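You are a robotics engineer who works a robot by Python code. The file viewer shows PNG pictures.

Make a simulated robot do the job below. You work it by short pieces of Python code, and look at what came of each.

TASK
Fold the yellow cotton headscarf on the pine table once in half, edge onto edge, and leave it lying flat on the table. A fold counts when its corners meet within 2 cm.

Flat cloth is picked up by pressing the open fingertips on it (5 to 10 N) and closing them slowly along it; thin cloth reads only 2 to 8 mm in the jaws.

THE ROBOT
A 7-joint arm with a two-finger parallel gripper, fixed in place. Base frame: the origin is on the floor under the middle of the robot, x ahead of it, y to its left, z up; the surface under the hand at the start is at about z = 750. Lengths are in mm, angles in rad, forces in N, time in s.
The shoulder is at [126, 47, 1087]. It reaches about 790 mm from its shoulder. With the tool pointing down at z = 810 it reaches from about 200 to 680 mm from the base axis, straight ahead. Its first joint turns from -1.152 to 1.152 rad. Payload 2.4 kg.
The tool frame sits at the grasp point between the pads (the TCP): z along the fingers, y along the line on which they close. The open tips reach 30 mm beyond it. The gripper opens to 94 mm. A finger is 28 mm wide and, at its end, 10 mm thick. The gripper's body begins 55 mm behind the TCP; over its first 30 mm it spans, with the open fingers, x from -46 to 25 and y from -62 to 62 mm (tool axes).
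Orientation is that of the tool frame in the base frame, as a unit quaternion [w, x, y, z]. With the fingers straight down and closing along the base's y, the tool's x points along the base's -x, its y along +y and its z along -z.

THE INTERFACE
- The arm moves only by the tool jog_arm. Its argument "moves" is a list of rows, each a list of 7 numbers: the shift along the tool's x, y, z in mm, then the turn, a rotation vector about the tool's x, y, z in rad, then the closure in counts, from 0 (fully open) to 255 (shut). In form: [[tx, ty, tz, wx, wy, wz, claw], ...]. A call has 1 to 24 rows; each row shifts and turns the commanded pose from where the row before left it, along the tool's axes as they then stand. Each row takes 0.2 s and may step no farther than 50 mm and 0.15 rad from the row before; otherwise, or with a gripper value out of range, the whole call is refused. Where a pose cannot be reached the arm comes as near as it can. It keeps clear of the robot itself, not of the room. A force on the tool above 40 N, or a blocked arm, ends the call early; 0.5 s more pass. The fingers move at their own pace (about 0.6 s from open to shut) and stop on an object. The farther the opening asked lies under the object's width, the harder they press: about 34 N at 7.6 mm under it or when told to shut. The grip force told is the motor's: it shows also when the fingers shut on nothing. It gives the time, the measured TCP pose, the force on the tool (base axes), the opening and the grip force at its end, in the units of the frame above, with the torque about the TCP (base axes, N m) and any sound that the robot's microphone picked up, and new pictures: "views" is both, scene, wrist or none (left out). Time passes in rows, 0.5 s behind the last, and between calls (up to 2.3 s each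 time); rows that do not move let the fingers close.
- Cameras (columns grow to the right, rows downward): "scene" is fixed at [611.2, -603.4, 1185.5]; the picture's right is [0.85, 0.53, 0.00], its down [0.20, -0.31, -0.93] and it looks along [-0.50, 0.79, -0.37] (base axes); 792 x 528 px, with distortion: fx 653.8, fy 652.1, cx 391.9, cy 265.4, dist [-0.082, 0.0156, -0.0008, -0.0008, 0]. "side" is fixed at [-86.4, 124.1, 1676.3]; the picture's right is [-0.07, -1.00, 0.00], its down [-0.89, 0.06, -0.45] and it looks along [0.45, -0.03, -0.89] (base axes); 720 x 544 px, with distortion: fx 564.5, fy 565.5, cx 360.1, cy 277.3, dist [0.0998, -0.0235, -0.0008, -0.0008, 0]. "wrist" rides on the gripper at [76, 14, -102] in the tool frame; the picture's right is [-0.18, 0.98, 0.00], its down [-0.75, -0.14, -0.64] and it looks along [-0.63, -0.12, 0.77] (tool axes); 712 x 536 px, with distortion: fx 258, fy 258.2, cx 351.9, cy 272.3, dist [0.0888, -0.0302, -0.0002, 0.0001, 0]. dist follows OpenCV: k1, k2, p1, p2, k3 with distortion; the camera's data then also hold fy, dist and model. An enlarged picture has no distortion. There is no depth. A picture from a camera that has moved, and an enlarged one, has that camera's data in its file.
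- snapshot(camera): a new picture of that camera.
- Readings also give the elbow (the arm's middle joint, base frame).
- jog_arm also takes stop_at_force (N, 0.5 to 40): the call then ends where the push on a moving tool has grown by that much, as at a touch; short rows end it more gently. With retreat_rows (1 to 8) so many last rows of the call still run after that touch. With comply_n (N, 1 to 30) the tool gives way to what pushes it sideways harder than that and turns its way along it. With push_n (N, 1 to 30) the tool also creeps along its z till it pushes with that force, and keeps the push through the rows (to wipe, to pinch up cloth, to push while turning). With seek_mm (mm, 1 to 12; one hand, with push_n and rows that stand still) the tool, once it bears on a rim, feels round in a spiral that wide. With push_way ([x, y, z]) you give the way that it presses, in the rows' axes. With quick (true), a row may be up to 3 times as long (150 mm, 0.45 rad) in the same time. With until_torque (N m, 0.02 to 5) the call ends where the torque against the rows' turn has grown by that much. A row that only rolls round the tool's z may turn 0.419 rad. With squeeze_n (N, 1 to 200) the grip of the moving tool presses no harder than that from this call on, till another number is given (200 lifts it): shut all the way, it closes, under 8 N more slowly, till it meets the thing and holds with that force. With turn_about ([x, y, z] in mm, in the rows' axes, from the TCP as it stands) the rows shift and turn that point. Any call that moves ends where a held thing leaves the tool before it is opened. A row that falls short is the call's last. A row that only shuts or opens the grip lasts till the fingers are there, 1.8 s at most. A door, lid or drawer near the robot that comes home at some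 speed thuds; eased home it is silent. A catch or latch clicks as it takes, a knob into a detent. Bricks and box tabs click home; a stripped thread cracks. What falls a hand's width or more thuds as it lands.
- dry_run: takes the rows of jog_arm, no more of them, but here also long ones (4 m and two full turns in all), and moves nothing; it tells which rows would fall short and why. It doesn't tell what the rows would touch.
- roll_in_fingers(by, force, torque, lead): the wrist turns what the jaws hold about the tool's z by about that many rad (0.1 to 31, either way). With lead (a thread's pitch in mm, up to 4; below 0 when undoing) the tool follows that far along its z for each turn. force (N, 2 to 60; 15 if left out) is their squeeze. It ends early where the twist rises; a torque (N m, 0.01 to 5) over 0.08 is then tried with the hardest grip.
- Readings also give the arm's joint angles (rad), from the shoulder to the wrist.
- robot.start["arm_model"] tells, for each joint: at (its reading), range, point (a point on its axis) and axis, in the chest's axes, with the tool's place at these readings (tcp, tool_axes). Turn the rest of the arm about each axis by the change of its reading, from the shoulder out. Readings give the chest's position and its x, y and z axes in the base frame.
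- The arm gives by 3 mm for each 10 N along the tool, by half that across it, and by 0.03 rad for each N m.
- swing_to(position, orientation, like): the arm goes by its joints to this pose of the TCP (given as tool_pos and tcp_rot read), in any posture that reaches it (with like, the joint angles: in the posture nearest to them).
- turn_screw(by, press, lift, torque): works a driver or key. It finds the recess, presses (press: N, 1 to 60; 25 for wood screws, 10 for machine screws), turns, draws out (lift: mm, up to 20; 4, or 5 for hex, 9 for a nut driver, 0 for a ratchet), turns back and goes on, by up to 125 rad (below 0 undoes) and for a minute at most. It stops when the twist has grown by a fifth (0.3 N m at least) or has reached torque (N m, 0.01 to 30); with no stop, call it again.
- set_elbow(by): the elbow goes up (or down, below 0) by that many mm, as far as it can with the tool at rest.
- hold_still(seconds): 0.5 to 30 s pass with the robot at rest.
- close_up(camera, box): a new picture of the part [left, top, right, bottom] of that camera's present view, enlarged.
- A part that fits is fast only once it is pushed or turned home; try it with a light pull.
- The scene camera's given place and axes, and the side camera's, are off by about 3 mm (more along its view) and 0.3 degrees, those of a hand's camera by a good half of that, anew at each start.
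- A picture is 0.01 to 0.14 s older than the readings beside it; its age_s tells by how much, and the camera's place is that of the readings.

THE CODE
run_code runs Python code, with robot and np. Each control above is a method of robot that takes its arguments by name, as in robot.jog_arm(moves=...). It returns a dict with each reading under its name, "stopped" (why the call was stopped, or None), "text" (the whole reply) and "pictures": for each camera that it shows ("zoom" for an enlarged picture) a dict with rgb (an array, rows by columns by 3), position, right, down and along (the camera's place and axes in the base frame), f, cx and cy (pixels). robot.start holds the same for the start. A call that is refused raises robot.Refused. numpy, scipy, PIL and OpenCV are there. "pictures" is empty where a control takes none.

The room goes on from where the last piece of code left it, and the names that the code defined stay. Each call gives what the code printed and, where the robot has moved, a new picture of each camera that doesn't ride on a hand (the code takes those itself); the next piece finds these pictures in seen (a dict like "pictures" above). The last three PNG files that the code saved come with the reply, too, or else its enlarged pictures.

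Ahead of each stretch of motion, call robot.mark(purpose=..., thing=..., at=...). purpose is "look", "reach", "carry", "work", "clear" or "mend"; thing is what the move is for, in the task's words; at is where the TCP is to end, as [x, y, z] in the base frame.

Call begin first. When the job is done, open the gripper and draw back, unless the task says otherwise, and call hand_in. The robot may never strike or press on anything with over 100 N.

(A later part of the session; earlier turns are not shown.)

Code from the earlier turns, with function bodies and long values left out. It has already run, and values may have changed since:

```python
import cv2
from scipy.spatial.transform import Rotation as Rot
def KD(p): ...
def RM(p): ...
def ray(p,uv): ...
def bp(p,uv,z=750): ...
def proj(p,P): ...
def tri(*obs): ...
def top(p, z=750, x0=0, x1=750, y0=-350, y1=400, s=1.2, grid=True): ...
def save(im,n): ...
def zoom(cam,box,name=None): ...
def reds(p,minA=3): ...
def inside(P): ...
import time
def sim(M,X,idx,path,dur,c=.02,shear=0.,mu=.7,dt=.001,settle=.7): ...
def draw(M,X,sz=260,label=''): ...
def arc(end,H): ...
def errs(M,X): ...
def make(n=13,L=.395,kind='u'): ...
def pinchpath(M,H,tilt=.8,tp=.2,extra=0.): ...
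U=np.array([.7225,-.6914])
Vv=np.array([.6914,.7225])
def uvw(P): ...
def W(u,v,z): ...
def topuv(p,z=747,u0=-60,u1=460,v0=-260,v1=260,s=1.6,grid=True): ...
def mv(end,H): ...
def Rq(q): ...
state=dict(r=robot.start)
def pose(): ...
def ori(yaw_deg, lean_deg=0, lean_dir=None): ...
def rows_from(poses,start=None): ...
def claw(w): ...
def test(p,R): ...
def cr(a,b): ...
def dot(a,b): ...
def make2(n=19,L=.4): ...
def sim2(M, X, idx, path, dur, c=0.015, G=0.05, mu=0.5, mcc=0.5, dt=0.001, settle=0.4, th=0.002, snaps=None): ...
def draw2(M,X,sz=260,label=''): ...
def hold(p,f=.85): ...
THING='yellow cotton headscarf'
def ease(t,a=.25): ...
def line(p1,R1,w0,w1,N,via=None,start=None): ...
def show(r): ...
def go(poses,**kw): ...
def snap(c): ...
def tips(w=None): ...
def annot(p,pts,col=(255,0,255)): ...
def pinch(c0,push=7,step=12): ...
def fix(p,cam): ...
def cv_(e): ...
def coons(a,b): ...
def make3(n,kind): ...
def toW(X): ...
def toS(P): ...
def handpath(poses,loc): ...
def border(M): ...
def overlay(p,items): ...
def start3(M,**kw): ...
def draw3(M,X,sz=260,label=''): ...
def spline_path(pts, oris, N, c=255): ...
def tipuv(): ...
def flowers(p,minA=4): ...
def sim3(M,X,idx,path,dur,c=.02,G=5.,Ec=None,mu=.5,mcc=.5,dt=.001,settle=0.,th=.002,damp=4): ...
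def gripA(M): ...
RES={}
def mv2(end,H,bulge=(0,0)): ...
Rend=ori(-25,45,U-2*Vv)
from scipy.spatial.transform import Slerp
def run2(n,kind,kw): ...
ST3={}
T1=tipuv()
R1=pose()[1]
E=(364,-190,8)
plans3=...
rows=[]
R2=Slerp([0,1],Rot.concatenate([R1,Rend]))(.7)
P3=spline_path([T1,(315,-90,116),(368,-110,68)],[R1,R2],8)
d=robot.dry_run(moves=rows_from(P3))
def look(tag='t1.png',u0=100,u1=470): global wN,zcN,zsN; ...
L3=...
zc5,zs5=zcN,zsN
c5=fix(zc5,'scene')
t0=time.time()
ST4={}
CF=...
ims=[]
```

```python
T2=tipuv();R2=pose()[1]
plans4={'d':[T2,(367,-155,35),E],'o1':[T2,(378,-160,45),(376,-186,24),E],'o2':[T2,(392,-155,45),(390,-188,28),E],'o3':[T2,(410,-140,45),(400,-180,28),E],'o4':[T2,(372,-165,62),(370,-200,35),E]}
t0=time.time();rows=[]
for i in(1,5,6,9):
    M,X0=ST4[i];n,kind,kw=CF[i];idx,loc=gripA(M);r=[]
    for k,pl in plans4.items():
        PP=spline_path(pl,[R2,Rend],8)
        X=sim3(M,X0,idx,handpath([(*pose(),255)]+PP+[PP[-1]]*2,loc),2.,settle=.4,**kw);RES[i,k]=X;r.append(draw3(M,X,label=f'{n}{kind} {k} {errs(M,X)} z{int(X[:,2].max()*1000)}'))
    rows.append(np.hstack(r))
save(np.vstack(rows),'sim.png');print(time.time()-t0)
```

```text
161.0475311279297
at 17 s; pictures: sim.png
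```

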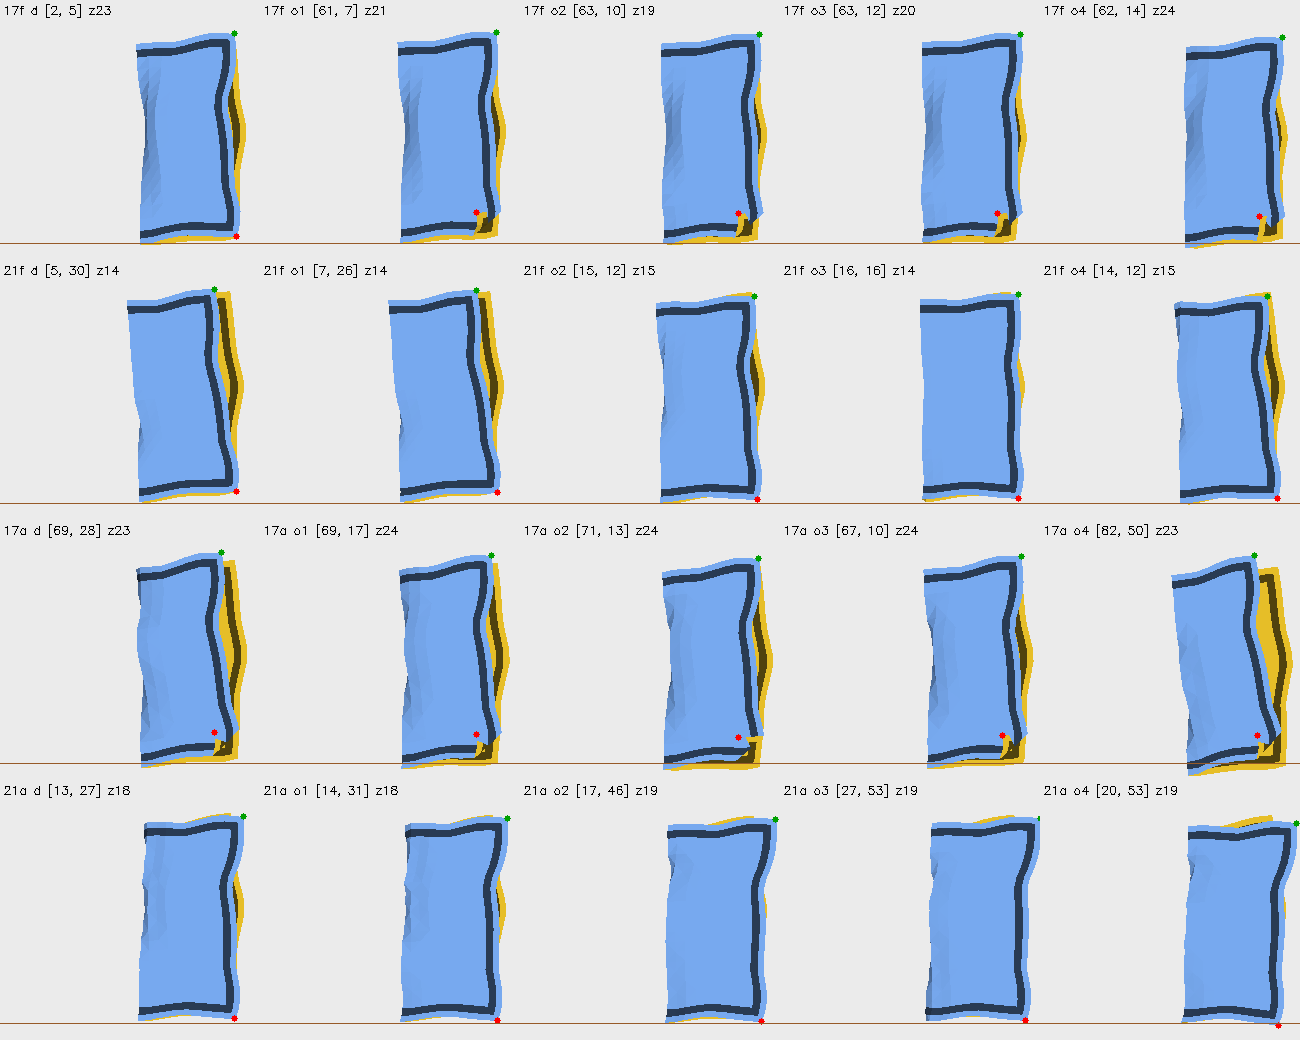

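```python
R3=Slerp([0,1],Rot.concatenate([R2,Rend]))(.8)
P4=spline_path([T2,(373,-135,55),(375,-162,40)],[R2,R3],5)
d=robot.dry_run(moves=rows_from(P4));print(d['text'])
if 'every row' in d['text']:
    L4=[(*pose(),255)]+P4+[P4[-1]]*2
    r=go(P4);print(tipuv());look()
```

```text
every row is in reach
{'stopped': None, 'time': 18.1, 'tool_pos': [374.2, -90.8, 812.0], 'ft_force': [-0.6, 0.0, -0.5], 'wrist_torque': [0.0, 0.0, 0.03], 'grip_width': 2.1, 'grip_force': 34.1, 'joint angles': [0.981, -0.578, 1.112, 2.077, -1.651, -0.763, 1.611]}
[ 373.80381198 -162.31468963   40.45095523]
at 18 s; pictures: scene, side, t1.png, z1.png, w.png
```

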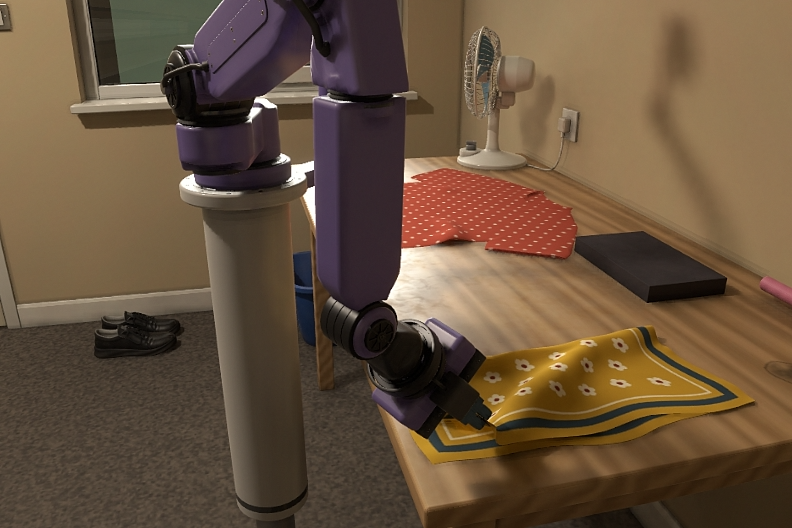

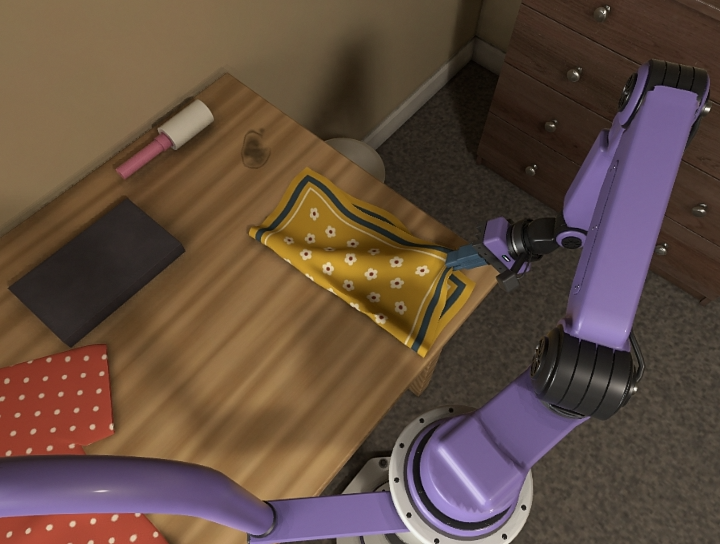

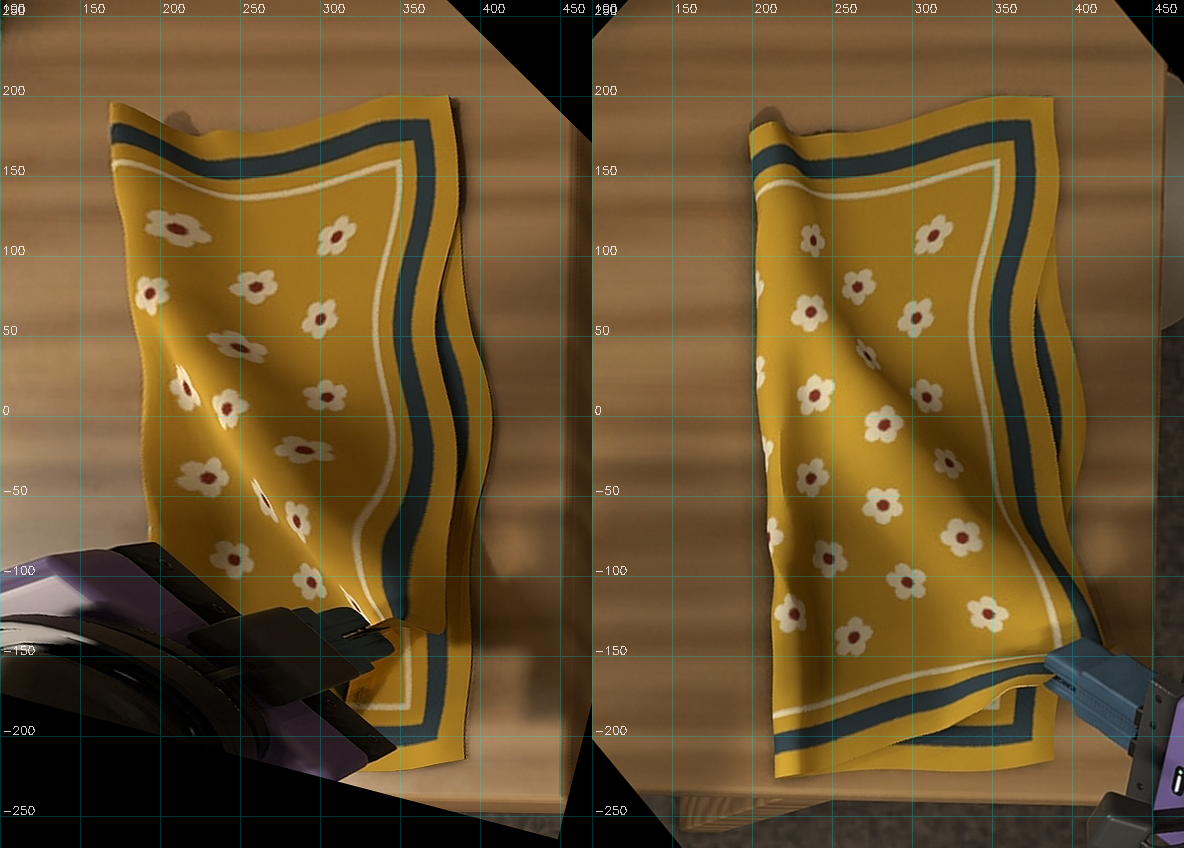

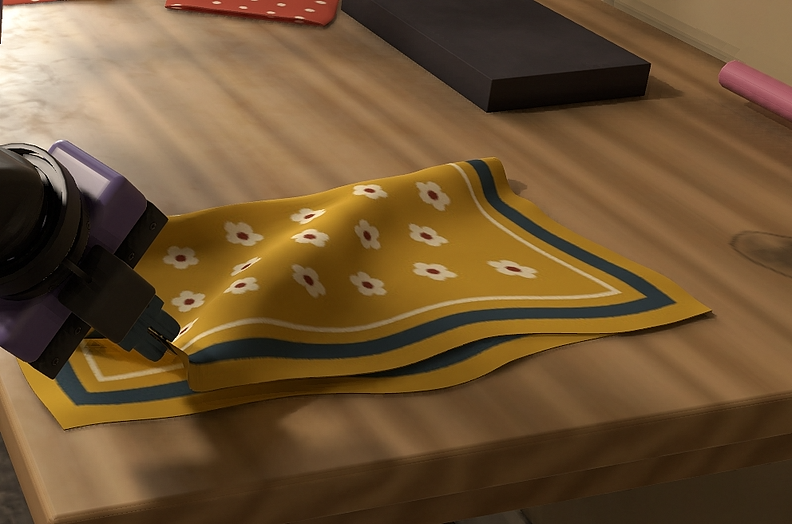

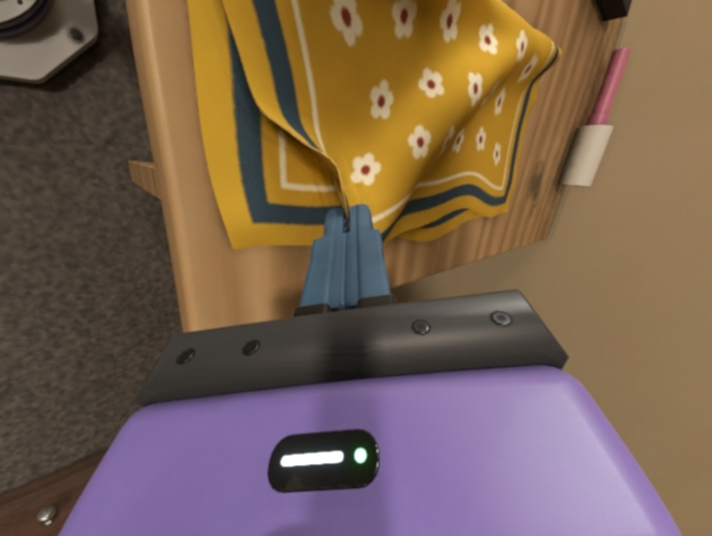

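```python
zw=zoom('wrist',[200,140,440,320],'z2.png')
print('D',uvw(bp(wN,(234,248),751)),'white',uvw(bp(wN,(283,187),751)))
T3=tipuv()
a=np.radians(262);Rrel=ori(-8,45,(np.cos(a),np.sin(a)))
P5=spline_path([T3,(365,-171,26),(356,-175,12.5)],[pose()[1],Rrel],5)
d=robot.dry_run(moves=rows_from(P5));print(d['text'],np.abs(np.array(rows_from(P5))).max(0))
if 'every row' in d['text']:
    r=go(P5);print(tipuv());look()
```

```text
D [ 389.07292891 -215.91382513] white [ 355.18893063 -184.68693898]
every row is in reach [4.37606634e+00 6.50878792e+00 5.73705560e+00 2.70822789e-03
 2.37329060e-02 5.09646955e-02 2.55000000e+02]
{'stopped': None, 'time': 19.5, 'tool_pos': [355.3, -90.4, 784.6], 'ft_force': [0.3, 0.1, 0.7], 'wrist_torque': [-0.02, 0.01, 0.0], 'grip_width': 2.1, 'grip_force': 34.0, 'joint angles': [0.923, -0.48, 1.223, 2.012, -1.791, -0.761, 1.449]}
[ 357.12609681 -176.42555354   13.38162123]
at 20 s; pictures: scene, side, t1.png, z1.png, w.png
```

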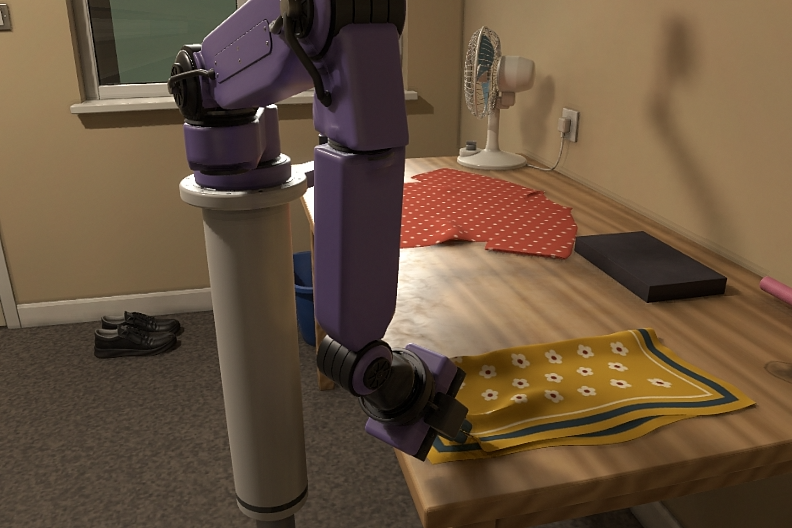

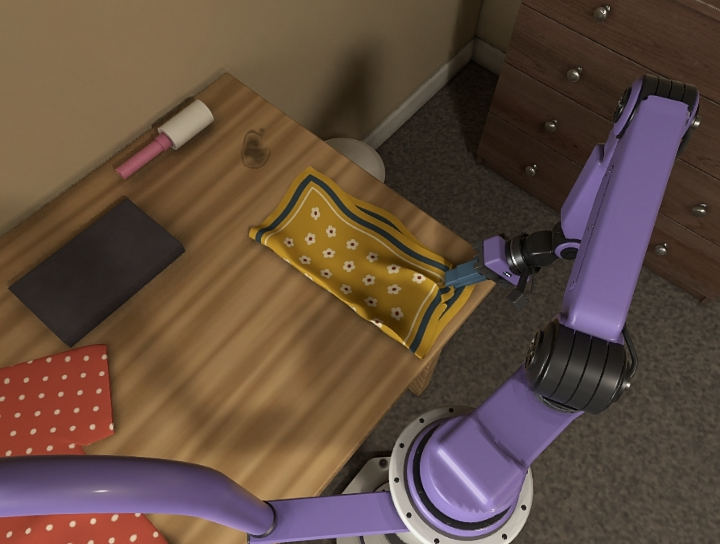

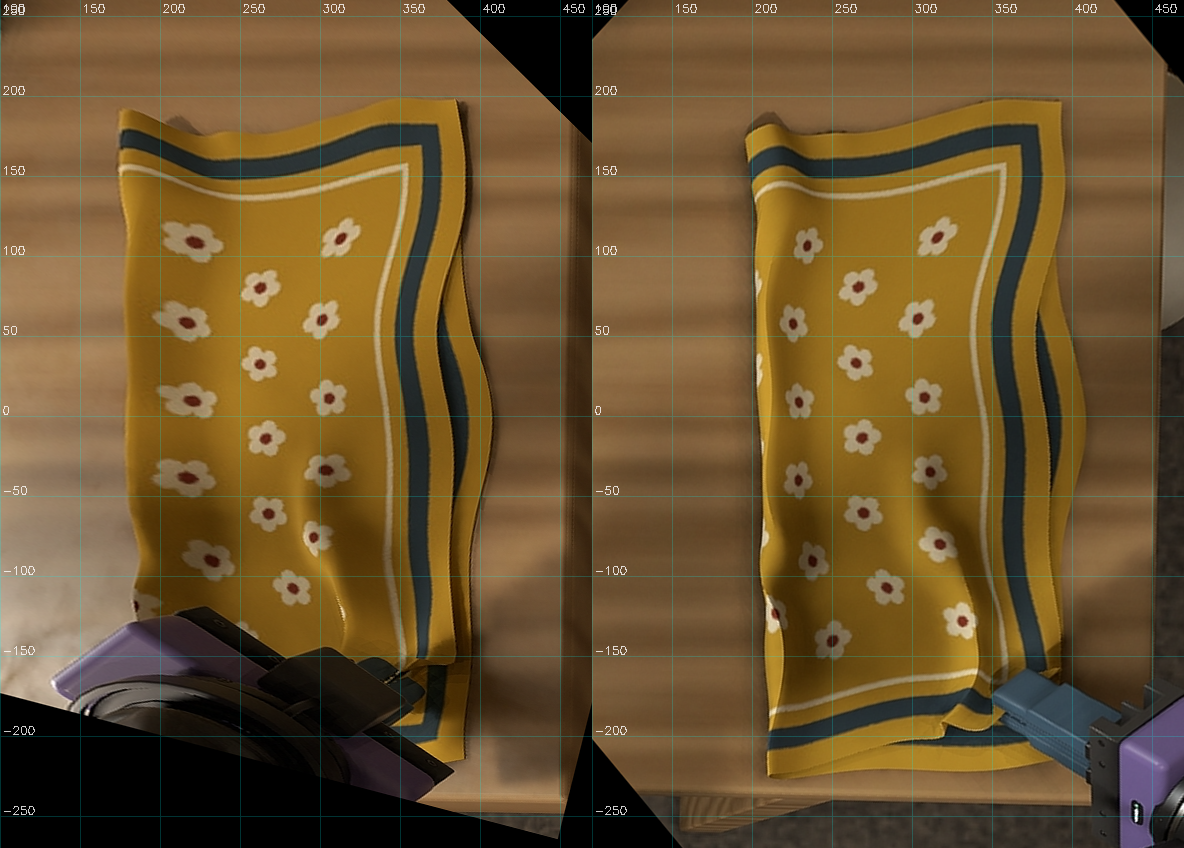

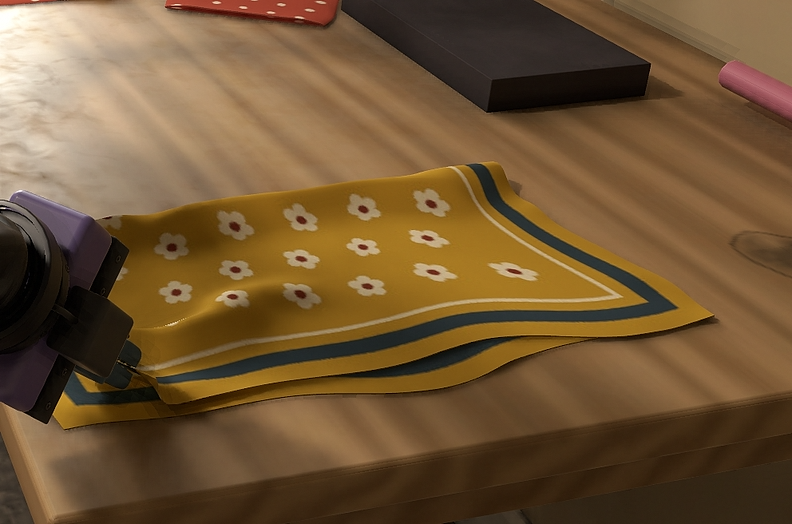

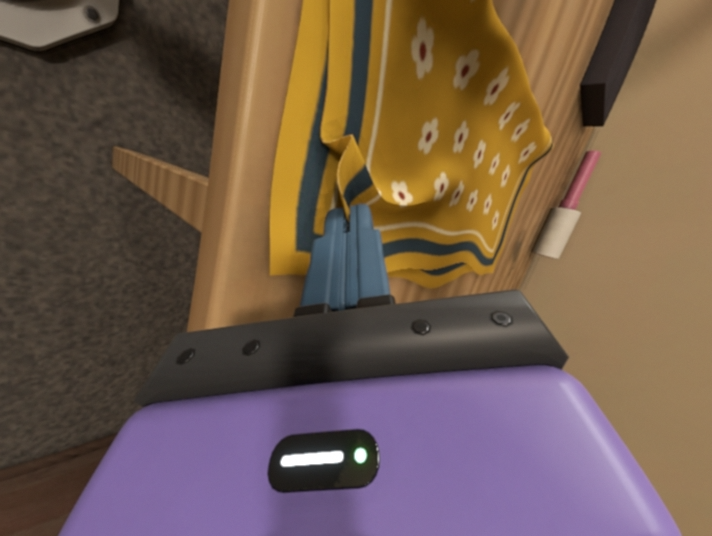

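```python
def crop(p,P,r=40,k=6):
    u,v=proj(p,P)[0];u0,v0=int(u-r),int(v-r)
    M_=np.array([[k,0,-u0*k+(k-1)/2],[0,k,-v0*k+(k-1)/2]],float)
    im=cv2.warpAffine(p['rgb'],M_,(2*r*k,2*r*k),flags=cv2.INTER_CUBIC)
    q=dict(p);q['rgb']=im;q['f']=p['f']*k;q['cx']=(p['cx']-u0)*k+(k-1)/2;q['cy']=(p['cy']-v0)*k+(k-1)/2
    if 'fy' in p: q['fy']=p['fy']*k
    return q
PC=W(380,190,754)
qa,qb=crop(c5,PC),crop(zs5,PC);qc,qd=crop(fix(zcN,'scene'),PC),crop(zsN,PC)
save(np.vstack([np.hstack([qa['rgb'],qb['rgb']]),np.hstack([qc['rgb'],qd['rgb']])]),'t1.png')
zw=zoom('wrist',[250,100,490,300],'z2.png')
zz=zoom('side',[400,230,520,330],'z1.png')
```

```text
at 20 s; pictures: t1.png, z2.png, z1.png
```

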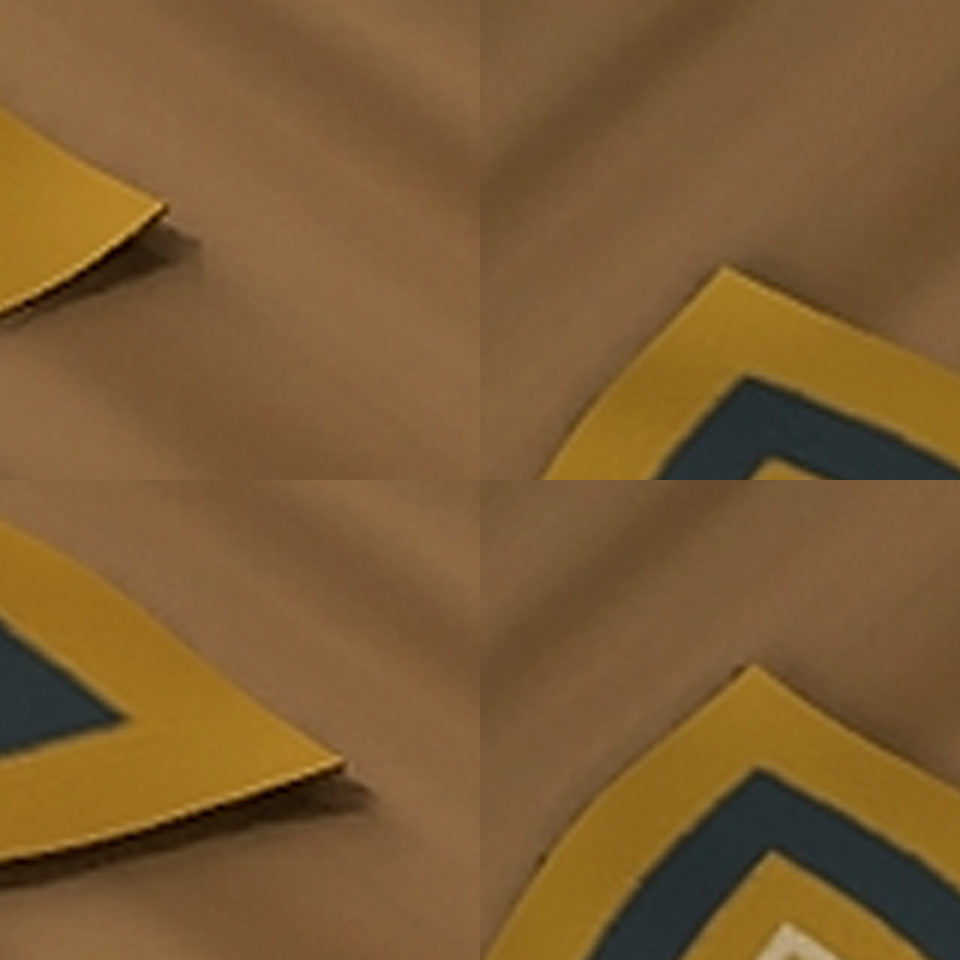

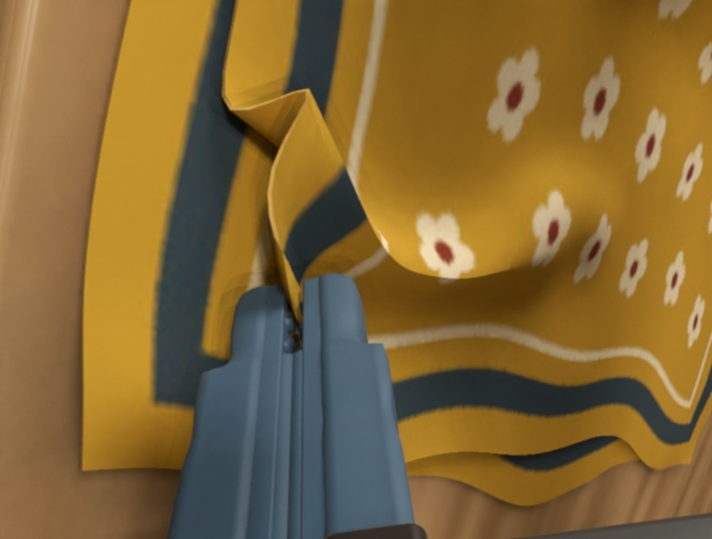

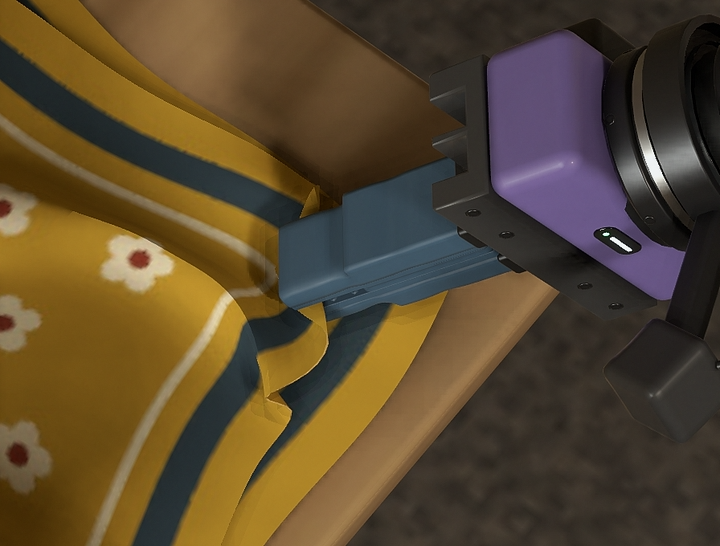

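```python
Ct,e1=tri((qa,(167,205)),(qb,(243,266)));Bt,e2=tri((qc,(346,283)),(qd,(273,182)))
print(uvw(Ct).round(1),Ct[2].round(1),e1,uvw(Bt).round(1),Bt[2].round(1),e2,np.linalg.norm(Bt-Ct))
L5=[L4[-1]]+P5+[P5[-1]]*2
t0=time.time();r=[];r2=[];ST5={}
for i in(1,5,6,9):
    M,X0=ST4[i];n,kind,kw=CF[i];idx,loc=gripA(M)
    X=sim3(M,X0,idx,handpath(L4,loc),1.4,**kw);b4=(X[n-1]*1000).round(0)
    X=sim3(M,X,idx,handpath(L5,loc),1.4,**kw);ST5[i]=(M,X);r.append(draw3(M,X,label=f'{n}{kind} {errs(M,X)}'));print(b4,(X[n-1]*1000).round(0))
    X=sim3(M,X,idx,None,0,settle=.6,**kw);r2.append(draw3(M,X,label=f'{n}{kind} {errs(M,X)}'))
save(np.vstack([np.hstack(r),np.hstack(r2)]),'sim.png')
```

```text
[374.9 185.2] 756.4 [0.7, 0.7] [390.5 192.8] 756.0 [0.8, 0.8] 17.31523365009658
[375. 203.   2.] [382. 195.   1.]
[345. 199.   1.] [347. 196.   1.]
[347. 204.   0.] [364. 196.   0.]
[383. 199.   0.] [387. 195.   0.]
at 20 s; pictures: sim.png
```

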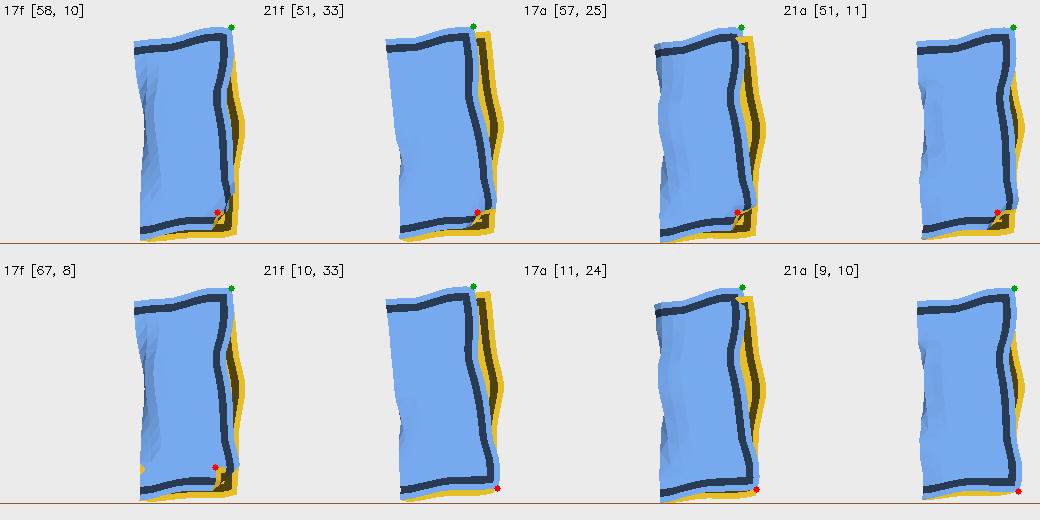

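```python
T4=tipuv();R4=pose()[1];E2=(357,-176,13)
man={'back':[T4,(342,-176,13)],'in':[T4,(357,-166,13)],'bi':[T4,(345,-166,13)],'up1':[T4,(335,-165,55),(310,-150,90)],'up2':[T4,(320,-165,70),(270,-150,125)],'up3':[T4,(330,-140,60),(300,-110,100)]}
t0=time.time()
for i in(1,9):
    M,X0=ST5[i];n,kind,kw=CF[i];idx,loc=gripA(M);print(i,(X0[n-1]*1000).round(1))
    for k,pl in man.items():
        PP=spline_path(pl,[R4,R4],5)
        X=sim3(M,X0,idx,handpath([(*pose(),255)]+PP+[PP[-1]],loc),1.2,**kw);b1=(X[n-1]*1000).round(1)
        PQ=spline_path(pl[::-1],[R4,R4],5)
        X2=sim3(M,X,idx,handpath([PP[-1]]+PQ+[PQ[-1]],loc),1.2,**kw)
        print('  ',k,b1,'->',(X2[n-1]*1000).round(1),(X2[-1]*1000).round(1))
print(time.time()-t0)
```

```text
1 [382.5 194.9   1.5]
   back [383.6 191.    1.7] -> [383.  191.5   1.7] [383.  184.8   0. ]
   in [382.1 195.7   1.4] -> [382.1 194.2   1.6] [383.  184.8   0. ]
   bi [383.  193.1   1.6] -> [382.6 192.8   1.7] [383.  184.8   0. ]
   up1 [383.6 190.2   1.8] -> [383.3 191.2   1.7] [383.  184.8   0. ]
   up2 [386.7 164.4   2. ] -> [379.2 190.7   0. ] [383.1 184.4   0. ]
   up3 [382.9 193.4   1.6] -> [382.9 192.8   1.6] [383.  184.8   0. ]
9 [387.4 194.6   0. ]
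   back [389.5 190.6   0.6] -> [389.4 189.4   0.9] [380.9 185.4   0. ]
   in [387.8 193.2   2. ] -> [388.1 192.5   2. ] [380.9 185.4   0. ]
   bi [388.4 192.2   2. ] -> [3.886e+02 1.909e+02 3.000e-01] [380.9 185.4   0. ]
   up1 [389.4 189.5   0.8] -> [389.5 188.    1. ] [380.9 185.4   0. ]
   up2 [392.5 165.1   2. ] -> [387.6 179.    1.8] [380.8 185.4   0. ]
   up3 [387.8 193.2   2. ] -> [388.  192.3   2. ] [380.9 185.4   0. ]
91.06576609611511
at 20 s; pictures: none, as the robot has not moved
```

```python
p,R=pose();print(R.apply([0,1,0]))
robot.mark(purpose='clear',thing=THING,at=list(map(float,p+R.apply([0,22,0]))))
rows=[[0,d,0,0,0,0,int(claw(w))] for d,w in((4.5,11),(6,23),(6,35),(5.5,46))]
r=robot.jog_arm(moves=rows);state['r']=r;show(r)
look();zw=zoom('wrist',[230,120,470,320],'z2.png');zz=zoom('side',[400,230,520,330],'z1.png')
save(np.hstack([zw['rgb'][:530],zz['rgb'][:530]]),'w.png')
```

```text
[0.10038046 0.70014981 0.70690453]
{'stopped': None, 'time': 20.9, 'tool_pos': [358.9, -73.9, 801.1], 'ft_force': [-0.5, 0.3, 0.6], 'wrist_torque': [0.0, -0.01, 0.0], 'grip_width': 46.5, 'grip_force': 0.1, 'joint angles': [0.897, -0.497, 1.164, 2.077, -1.738, -0.764, 1.44]}
at 21 s; pictures: scene, side, z2.png, z1.png, w.png
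```

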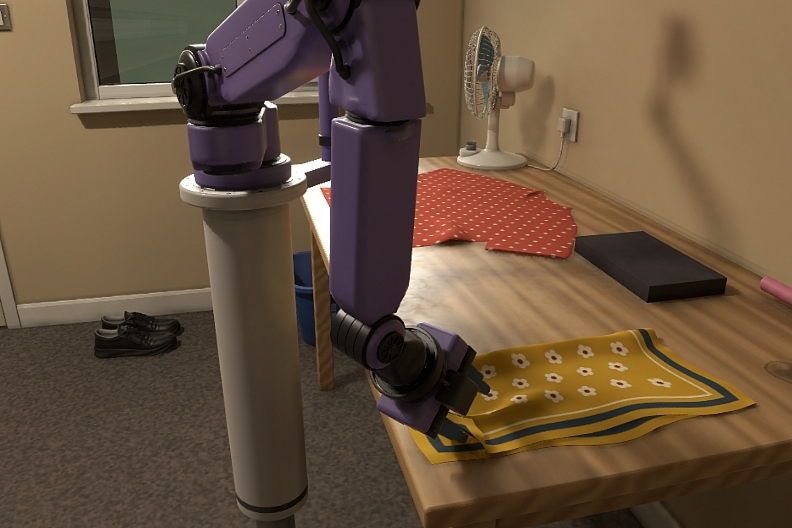

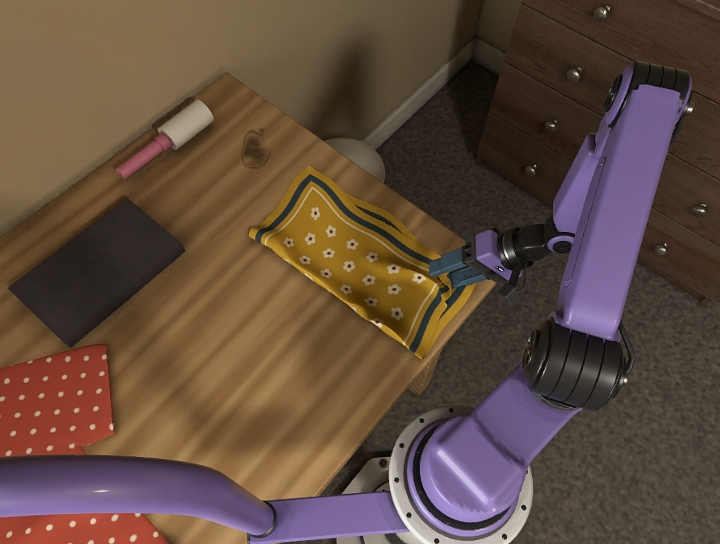

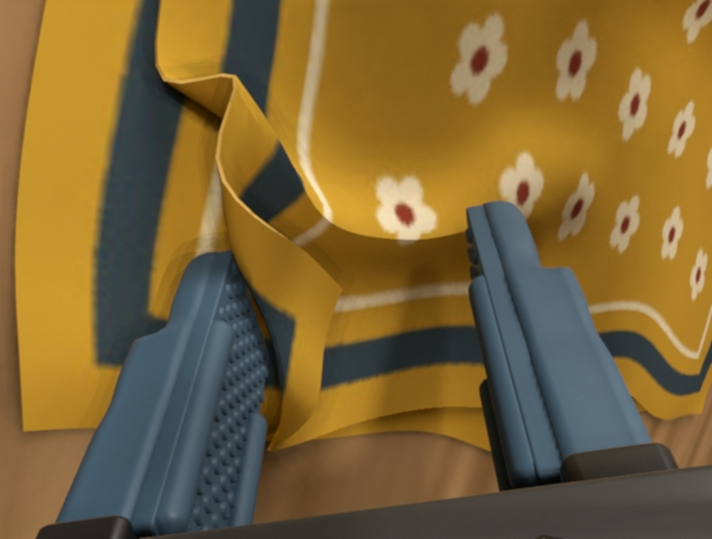

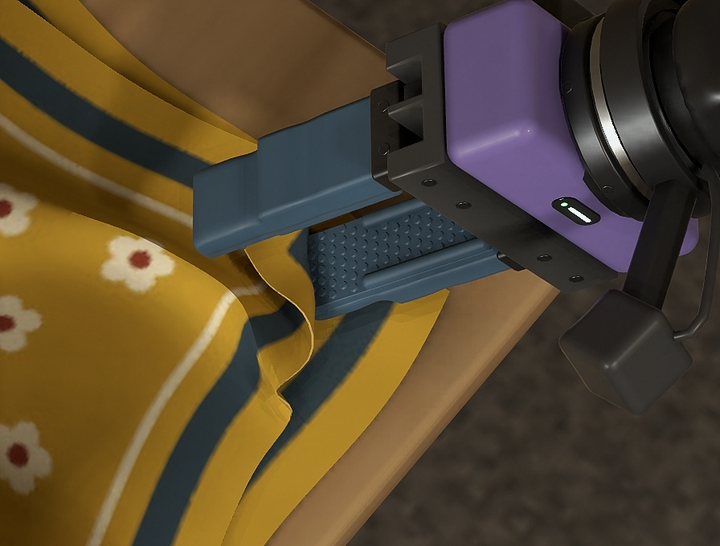

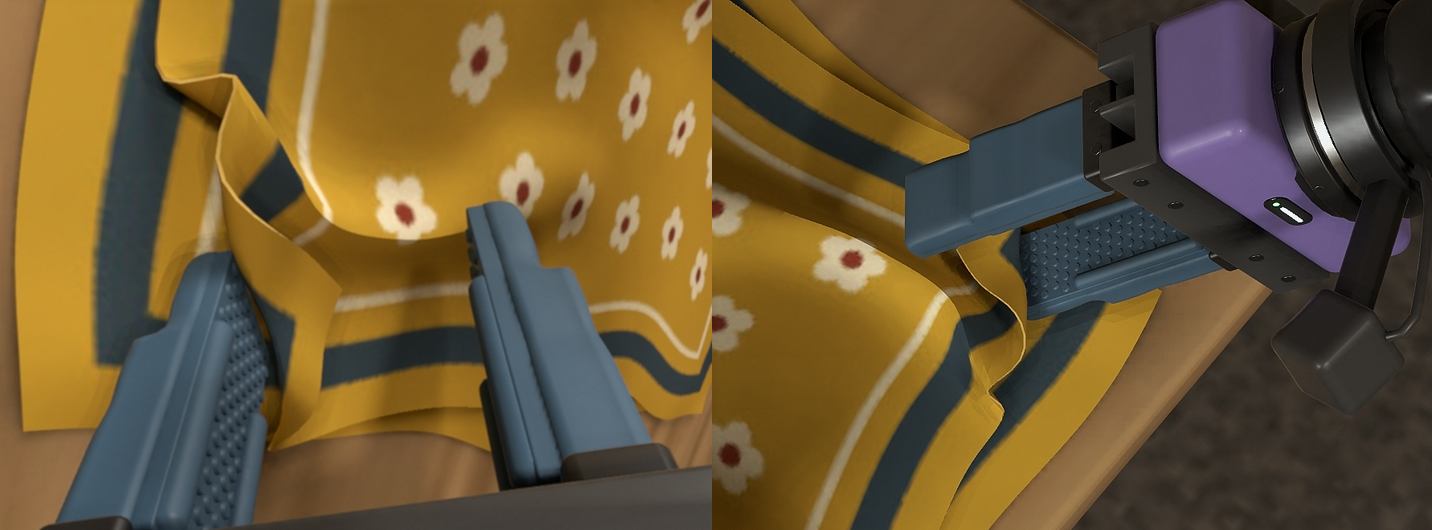

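```python
p,R=pose();out=np.array([np.cos(np.radians(266)),np.sin(np.radians(266)),0])
robot.mark(purpose='clear',thing=THING,at=list(map(float,p+out*28)))
r=go(line(p+out*28+[0,0,-1],R,46,46,4))
def near():
    global zw,zz
    zw=zoom('wrist',[230,100,490,300]);zz=zoom('side',[400,230,520,330])
    save(np.hstack([zw['rgb'][:530],zz['rgb'][:530]]),'z2.png')
look();near()
```

```text
{'stopped': None, 'time': 22.2, 'tool_pos': [354.9, -103.4, 800.1], 'ft_force': [-0.6, -0.3, -0.1], 'wrist_torque': [0.02, 0.0, -0.02], 'grip_width': 46.5, 'grip_force': 0.1, 'joint angles': [0.934, -0.456, 1.169, 2.026, -1.864, -0.77, 1.506]}
at 22 s; pictures: scene, side, z1.png, w.png, z2.png
```

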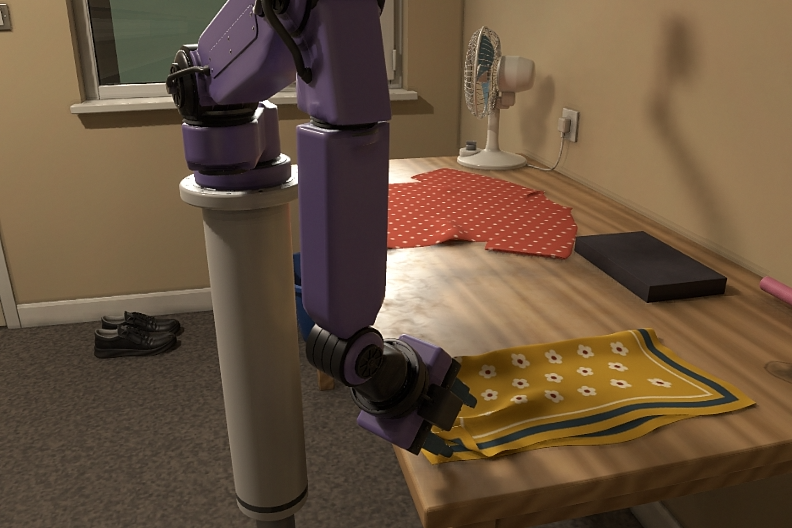

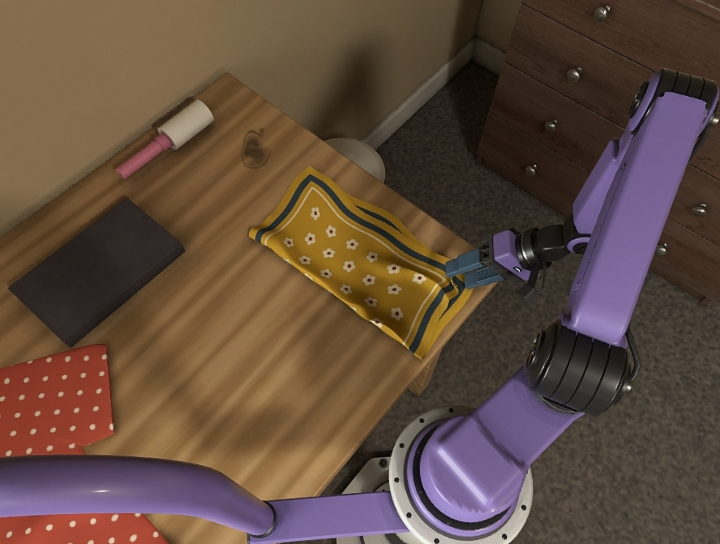

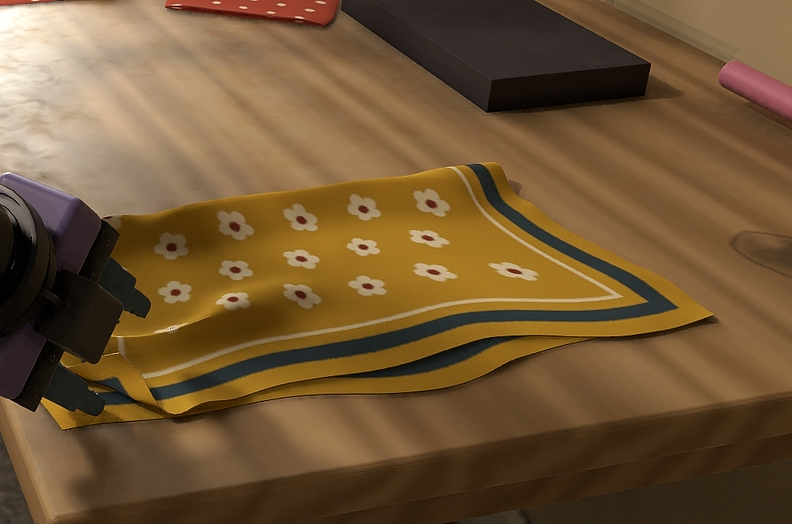

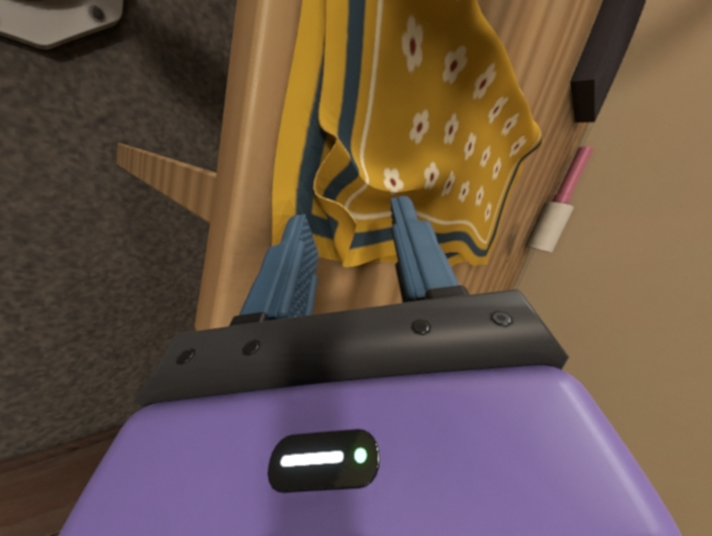

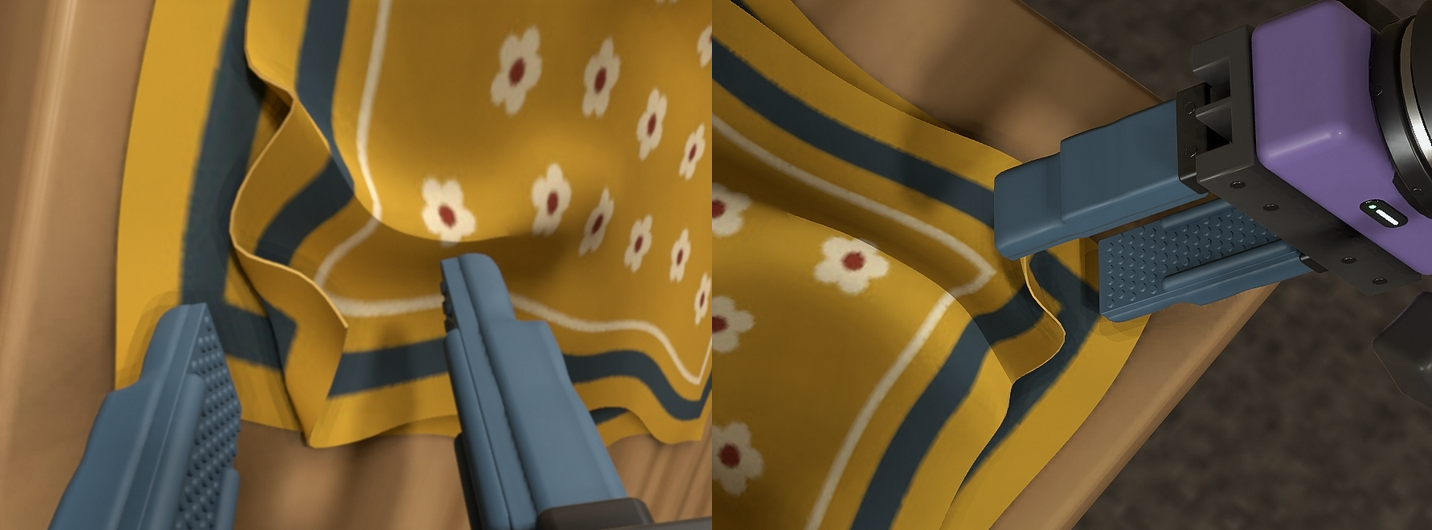

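```python
zc6=fix(zoom('scene',[420,385,540,465]),'scene');save(zc6['rgb'],'z1.png')
def T3d(name,*o):
    T,e=tri(*o);print(name,uvw(T).round(1),(T[2]-750).round(1),e);return T
T3d('tip',(zw,(347,326)),(zz,(312,258)))
T3d('white',(zw,(316,283)),(zz,(283,271)))
T3d('flower',(zw,(446,215)),(zz,(141,261)))
T3d('flower2',(zw,(517,70)),(zz,(19,456)))
T3d('kink',(zw,(294,98)),(zz,(301,384)))
T3d('bulge',(zw,(231,232)),(zz,(352,333)))
print('low blue outer',uvw(bp(zw,(180,303),751)))
cN=fix(zcN,'scene')
a=flowers(cN,5);b=flowers(zsN,5)
for uv in a:
    best=None
    for v in b:
        T,e=tri((cN,uv),(zsN,v))
        if 748<T[2]<785 and e[0]<1.6 and (best is None or e[0]<best[1]): best=(T,e[0])
    if best is not None and 180<uvw(best[0])[0]<400: print(uvw(best[0]).round(0),round(best[0][2]-750,1),best[1])
print([ (uvw(t).round(1),round(t[2]-750,1)) for t in tips()])
```

```text
tip [ 360.6 -176.3] 21.9 [1.5, 1.5]
white [ 355.8 -170.1] 5.4 [1.5, 1.5]
flower [ 328.9 -131.3] 7.4 [0.3, 0.3]
flower2 [ 270.3 -127.4] -3.1 [21.2, 21.2]
kink [ 322.2 -199.9] 16.5 [0.1, 0.1]
bulge [ 349.8 -201.8] 9.9 [1.2, 1.2]
low blue outer [ 365.81010165 -205.29165536]
[232. 102.] 7.8 0.8
[224.  55.] 5.8 0.7
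[ 210. -128.] 16.3 0.6
[227.   6.] 5.9 0.7
[227. -43.] 7.2 0.5
[265.  79.] 3.4 0.6
[236. -92.] 4.0 0.5
[264.  32.] 2.6 0.6
[268. -15.] 2.7 0.5
[269. -62.] 2.3 0.4
[315. 110.] 2.8 0.6
[303.  60.] 2.7 0.5
[307.  11.] 2.4 0.5
[ 284. -108.] 1.8 0.2
[310. -37.] 5.4 0.4
[313. -84.] 11.9 0.2
[(array([ 386.7, -191.2]), np.float64(12.4)), (array([ 364. , -207.5]), np.float64(12.5)), (array([ 367.7, -164.5]), np.float64(45.3)), (array([ 345. , -180.8]), np.float64(45.5))]
at 22 s; pictures: z1.png
```

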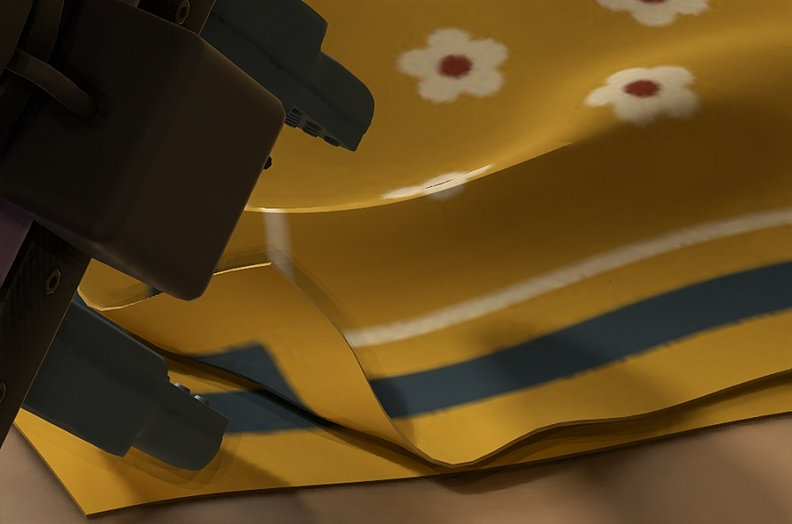

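```python
dS=np.array([.62,-.785]);dW=dS[0]*U+dS[1]*Vv;s0=np.array([351.,-166.])
Rs=ori(-5,-4,dW);wj=46.5;off=np.array([0,wj/2,30])
p,R=pose();f0=p+R.apply(off);sl=Slerp([0,1],Rot.concatenate([R,Rs]));cj=int(claw(46))
def fpt(s,z): q=s0+dS*s;return W(q[0],q[1],750+z)
PS=[];N=8
for k in range(1,N+1):
    t=ease(k/N,.2);f=(1-t)**2*f0+2*t*(1-t)*fpt(-7,36)+t*t*fpt(1,16);Rk=sl(t);PS.append((f-Rk.apply(off),Rk,cj))
for s,z in((9,14.5),(19,13),(29,10.5),(38,7.5),(44,5),(46,3),(46,1.6),(46,1.6)): PS.append((fpt(s,z)-Rs.apply(off),Rs,cj))
print(np.abs(np.array(rows_from(PS))).max(0),[round(min((q+S.apply([x,y,30]))[2] for x in(-14,14) for y in(-33,33))-750,1) for q,S,_ in PS])
d=robot.dry_run(moves=rows_from(PS));print(d['text'])
if 'every row' in d['text']:
    robot.mark(purpose='work',thing=THING,at=list(map(float,PS[-1][0])))
    r=go(PS);p,R=pose();f=p+R.apply(off);print(uvw(f),f[2]-750)
    look();near()
```

```text
[2.23165372e-01 9.87403487e+00 3.62070920e+00 1.33996849e-01
 2.14324399e-03 8.02726638e-03 1.30000000e+02] [np.float64(6.2), np.float64(8.5), np.float64(11.1), np.float64(13.6), np.float64(15.9), np.float64(18.0), np.float64(17.7), np.float64(15.3), np.float64(13.8), np.float64(12.3), np.float64(9.8), np.float64(6.8), np.float64(4.3), np.float64(2.3), np.float64(0.9), np.float64(0.9)]
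every row is in reach
{'stopped': None, 'time': 25.5, 'tool_pos': [355.7, -122.0, 784.1], 'ft_force': [-0.6, -0.2, 4.6], 'wrist_torque': [0.11, -0.04, -0.03], 'grip_width': 46.6, 'grip_force': 0.0, 'joint angles': [1.087, -1.119, 1.021, 2.096, -1.086, 0.079, 1.201]}
[ 378.45858591 -199.76051682] 2.54085789016915
at 26 s; pictures: scene, side, z1.png, w.png, z2.png
```

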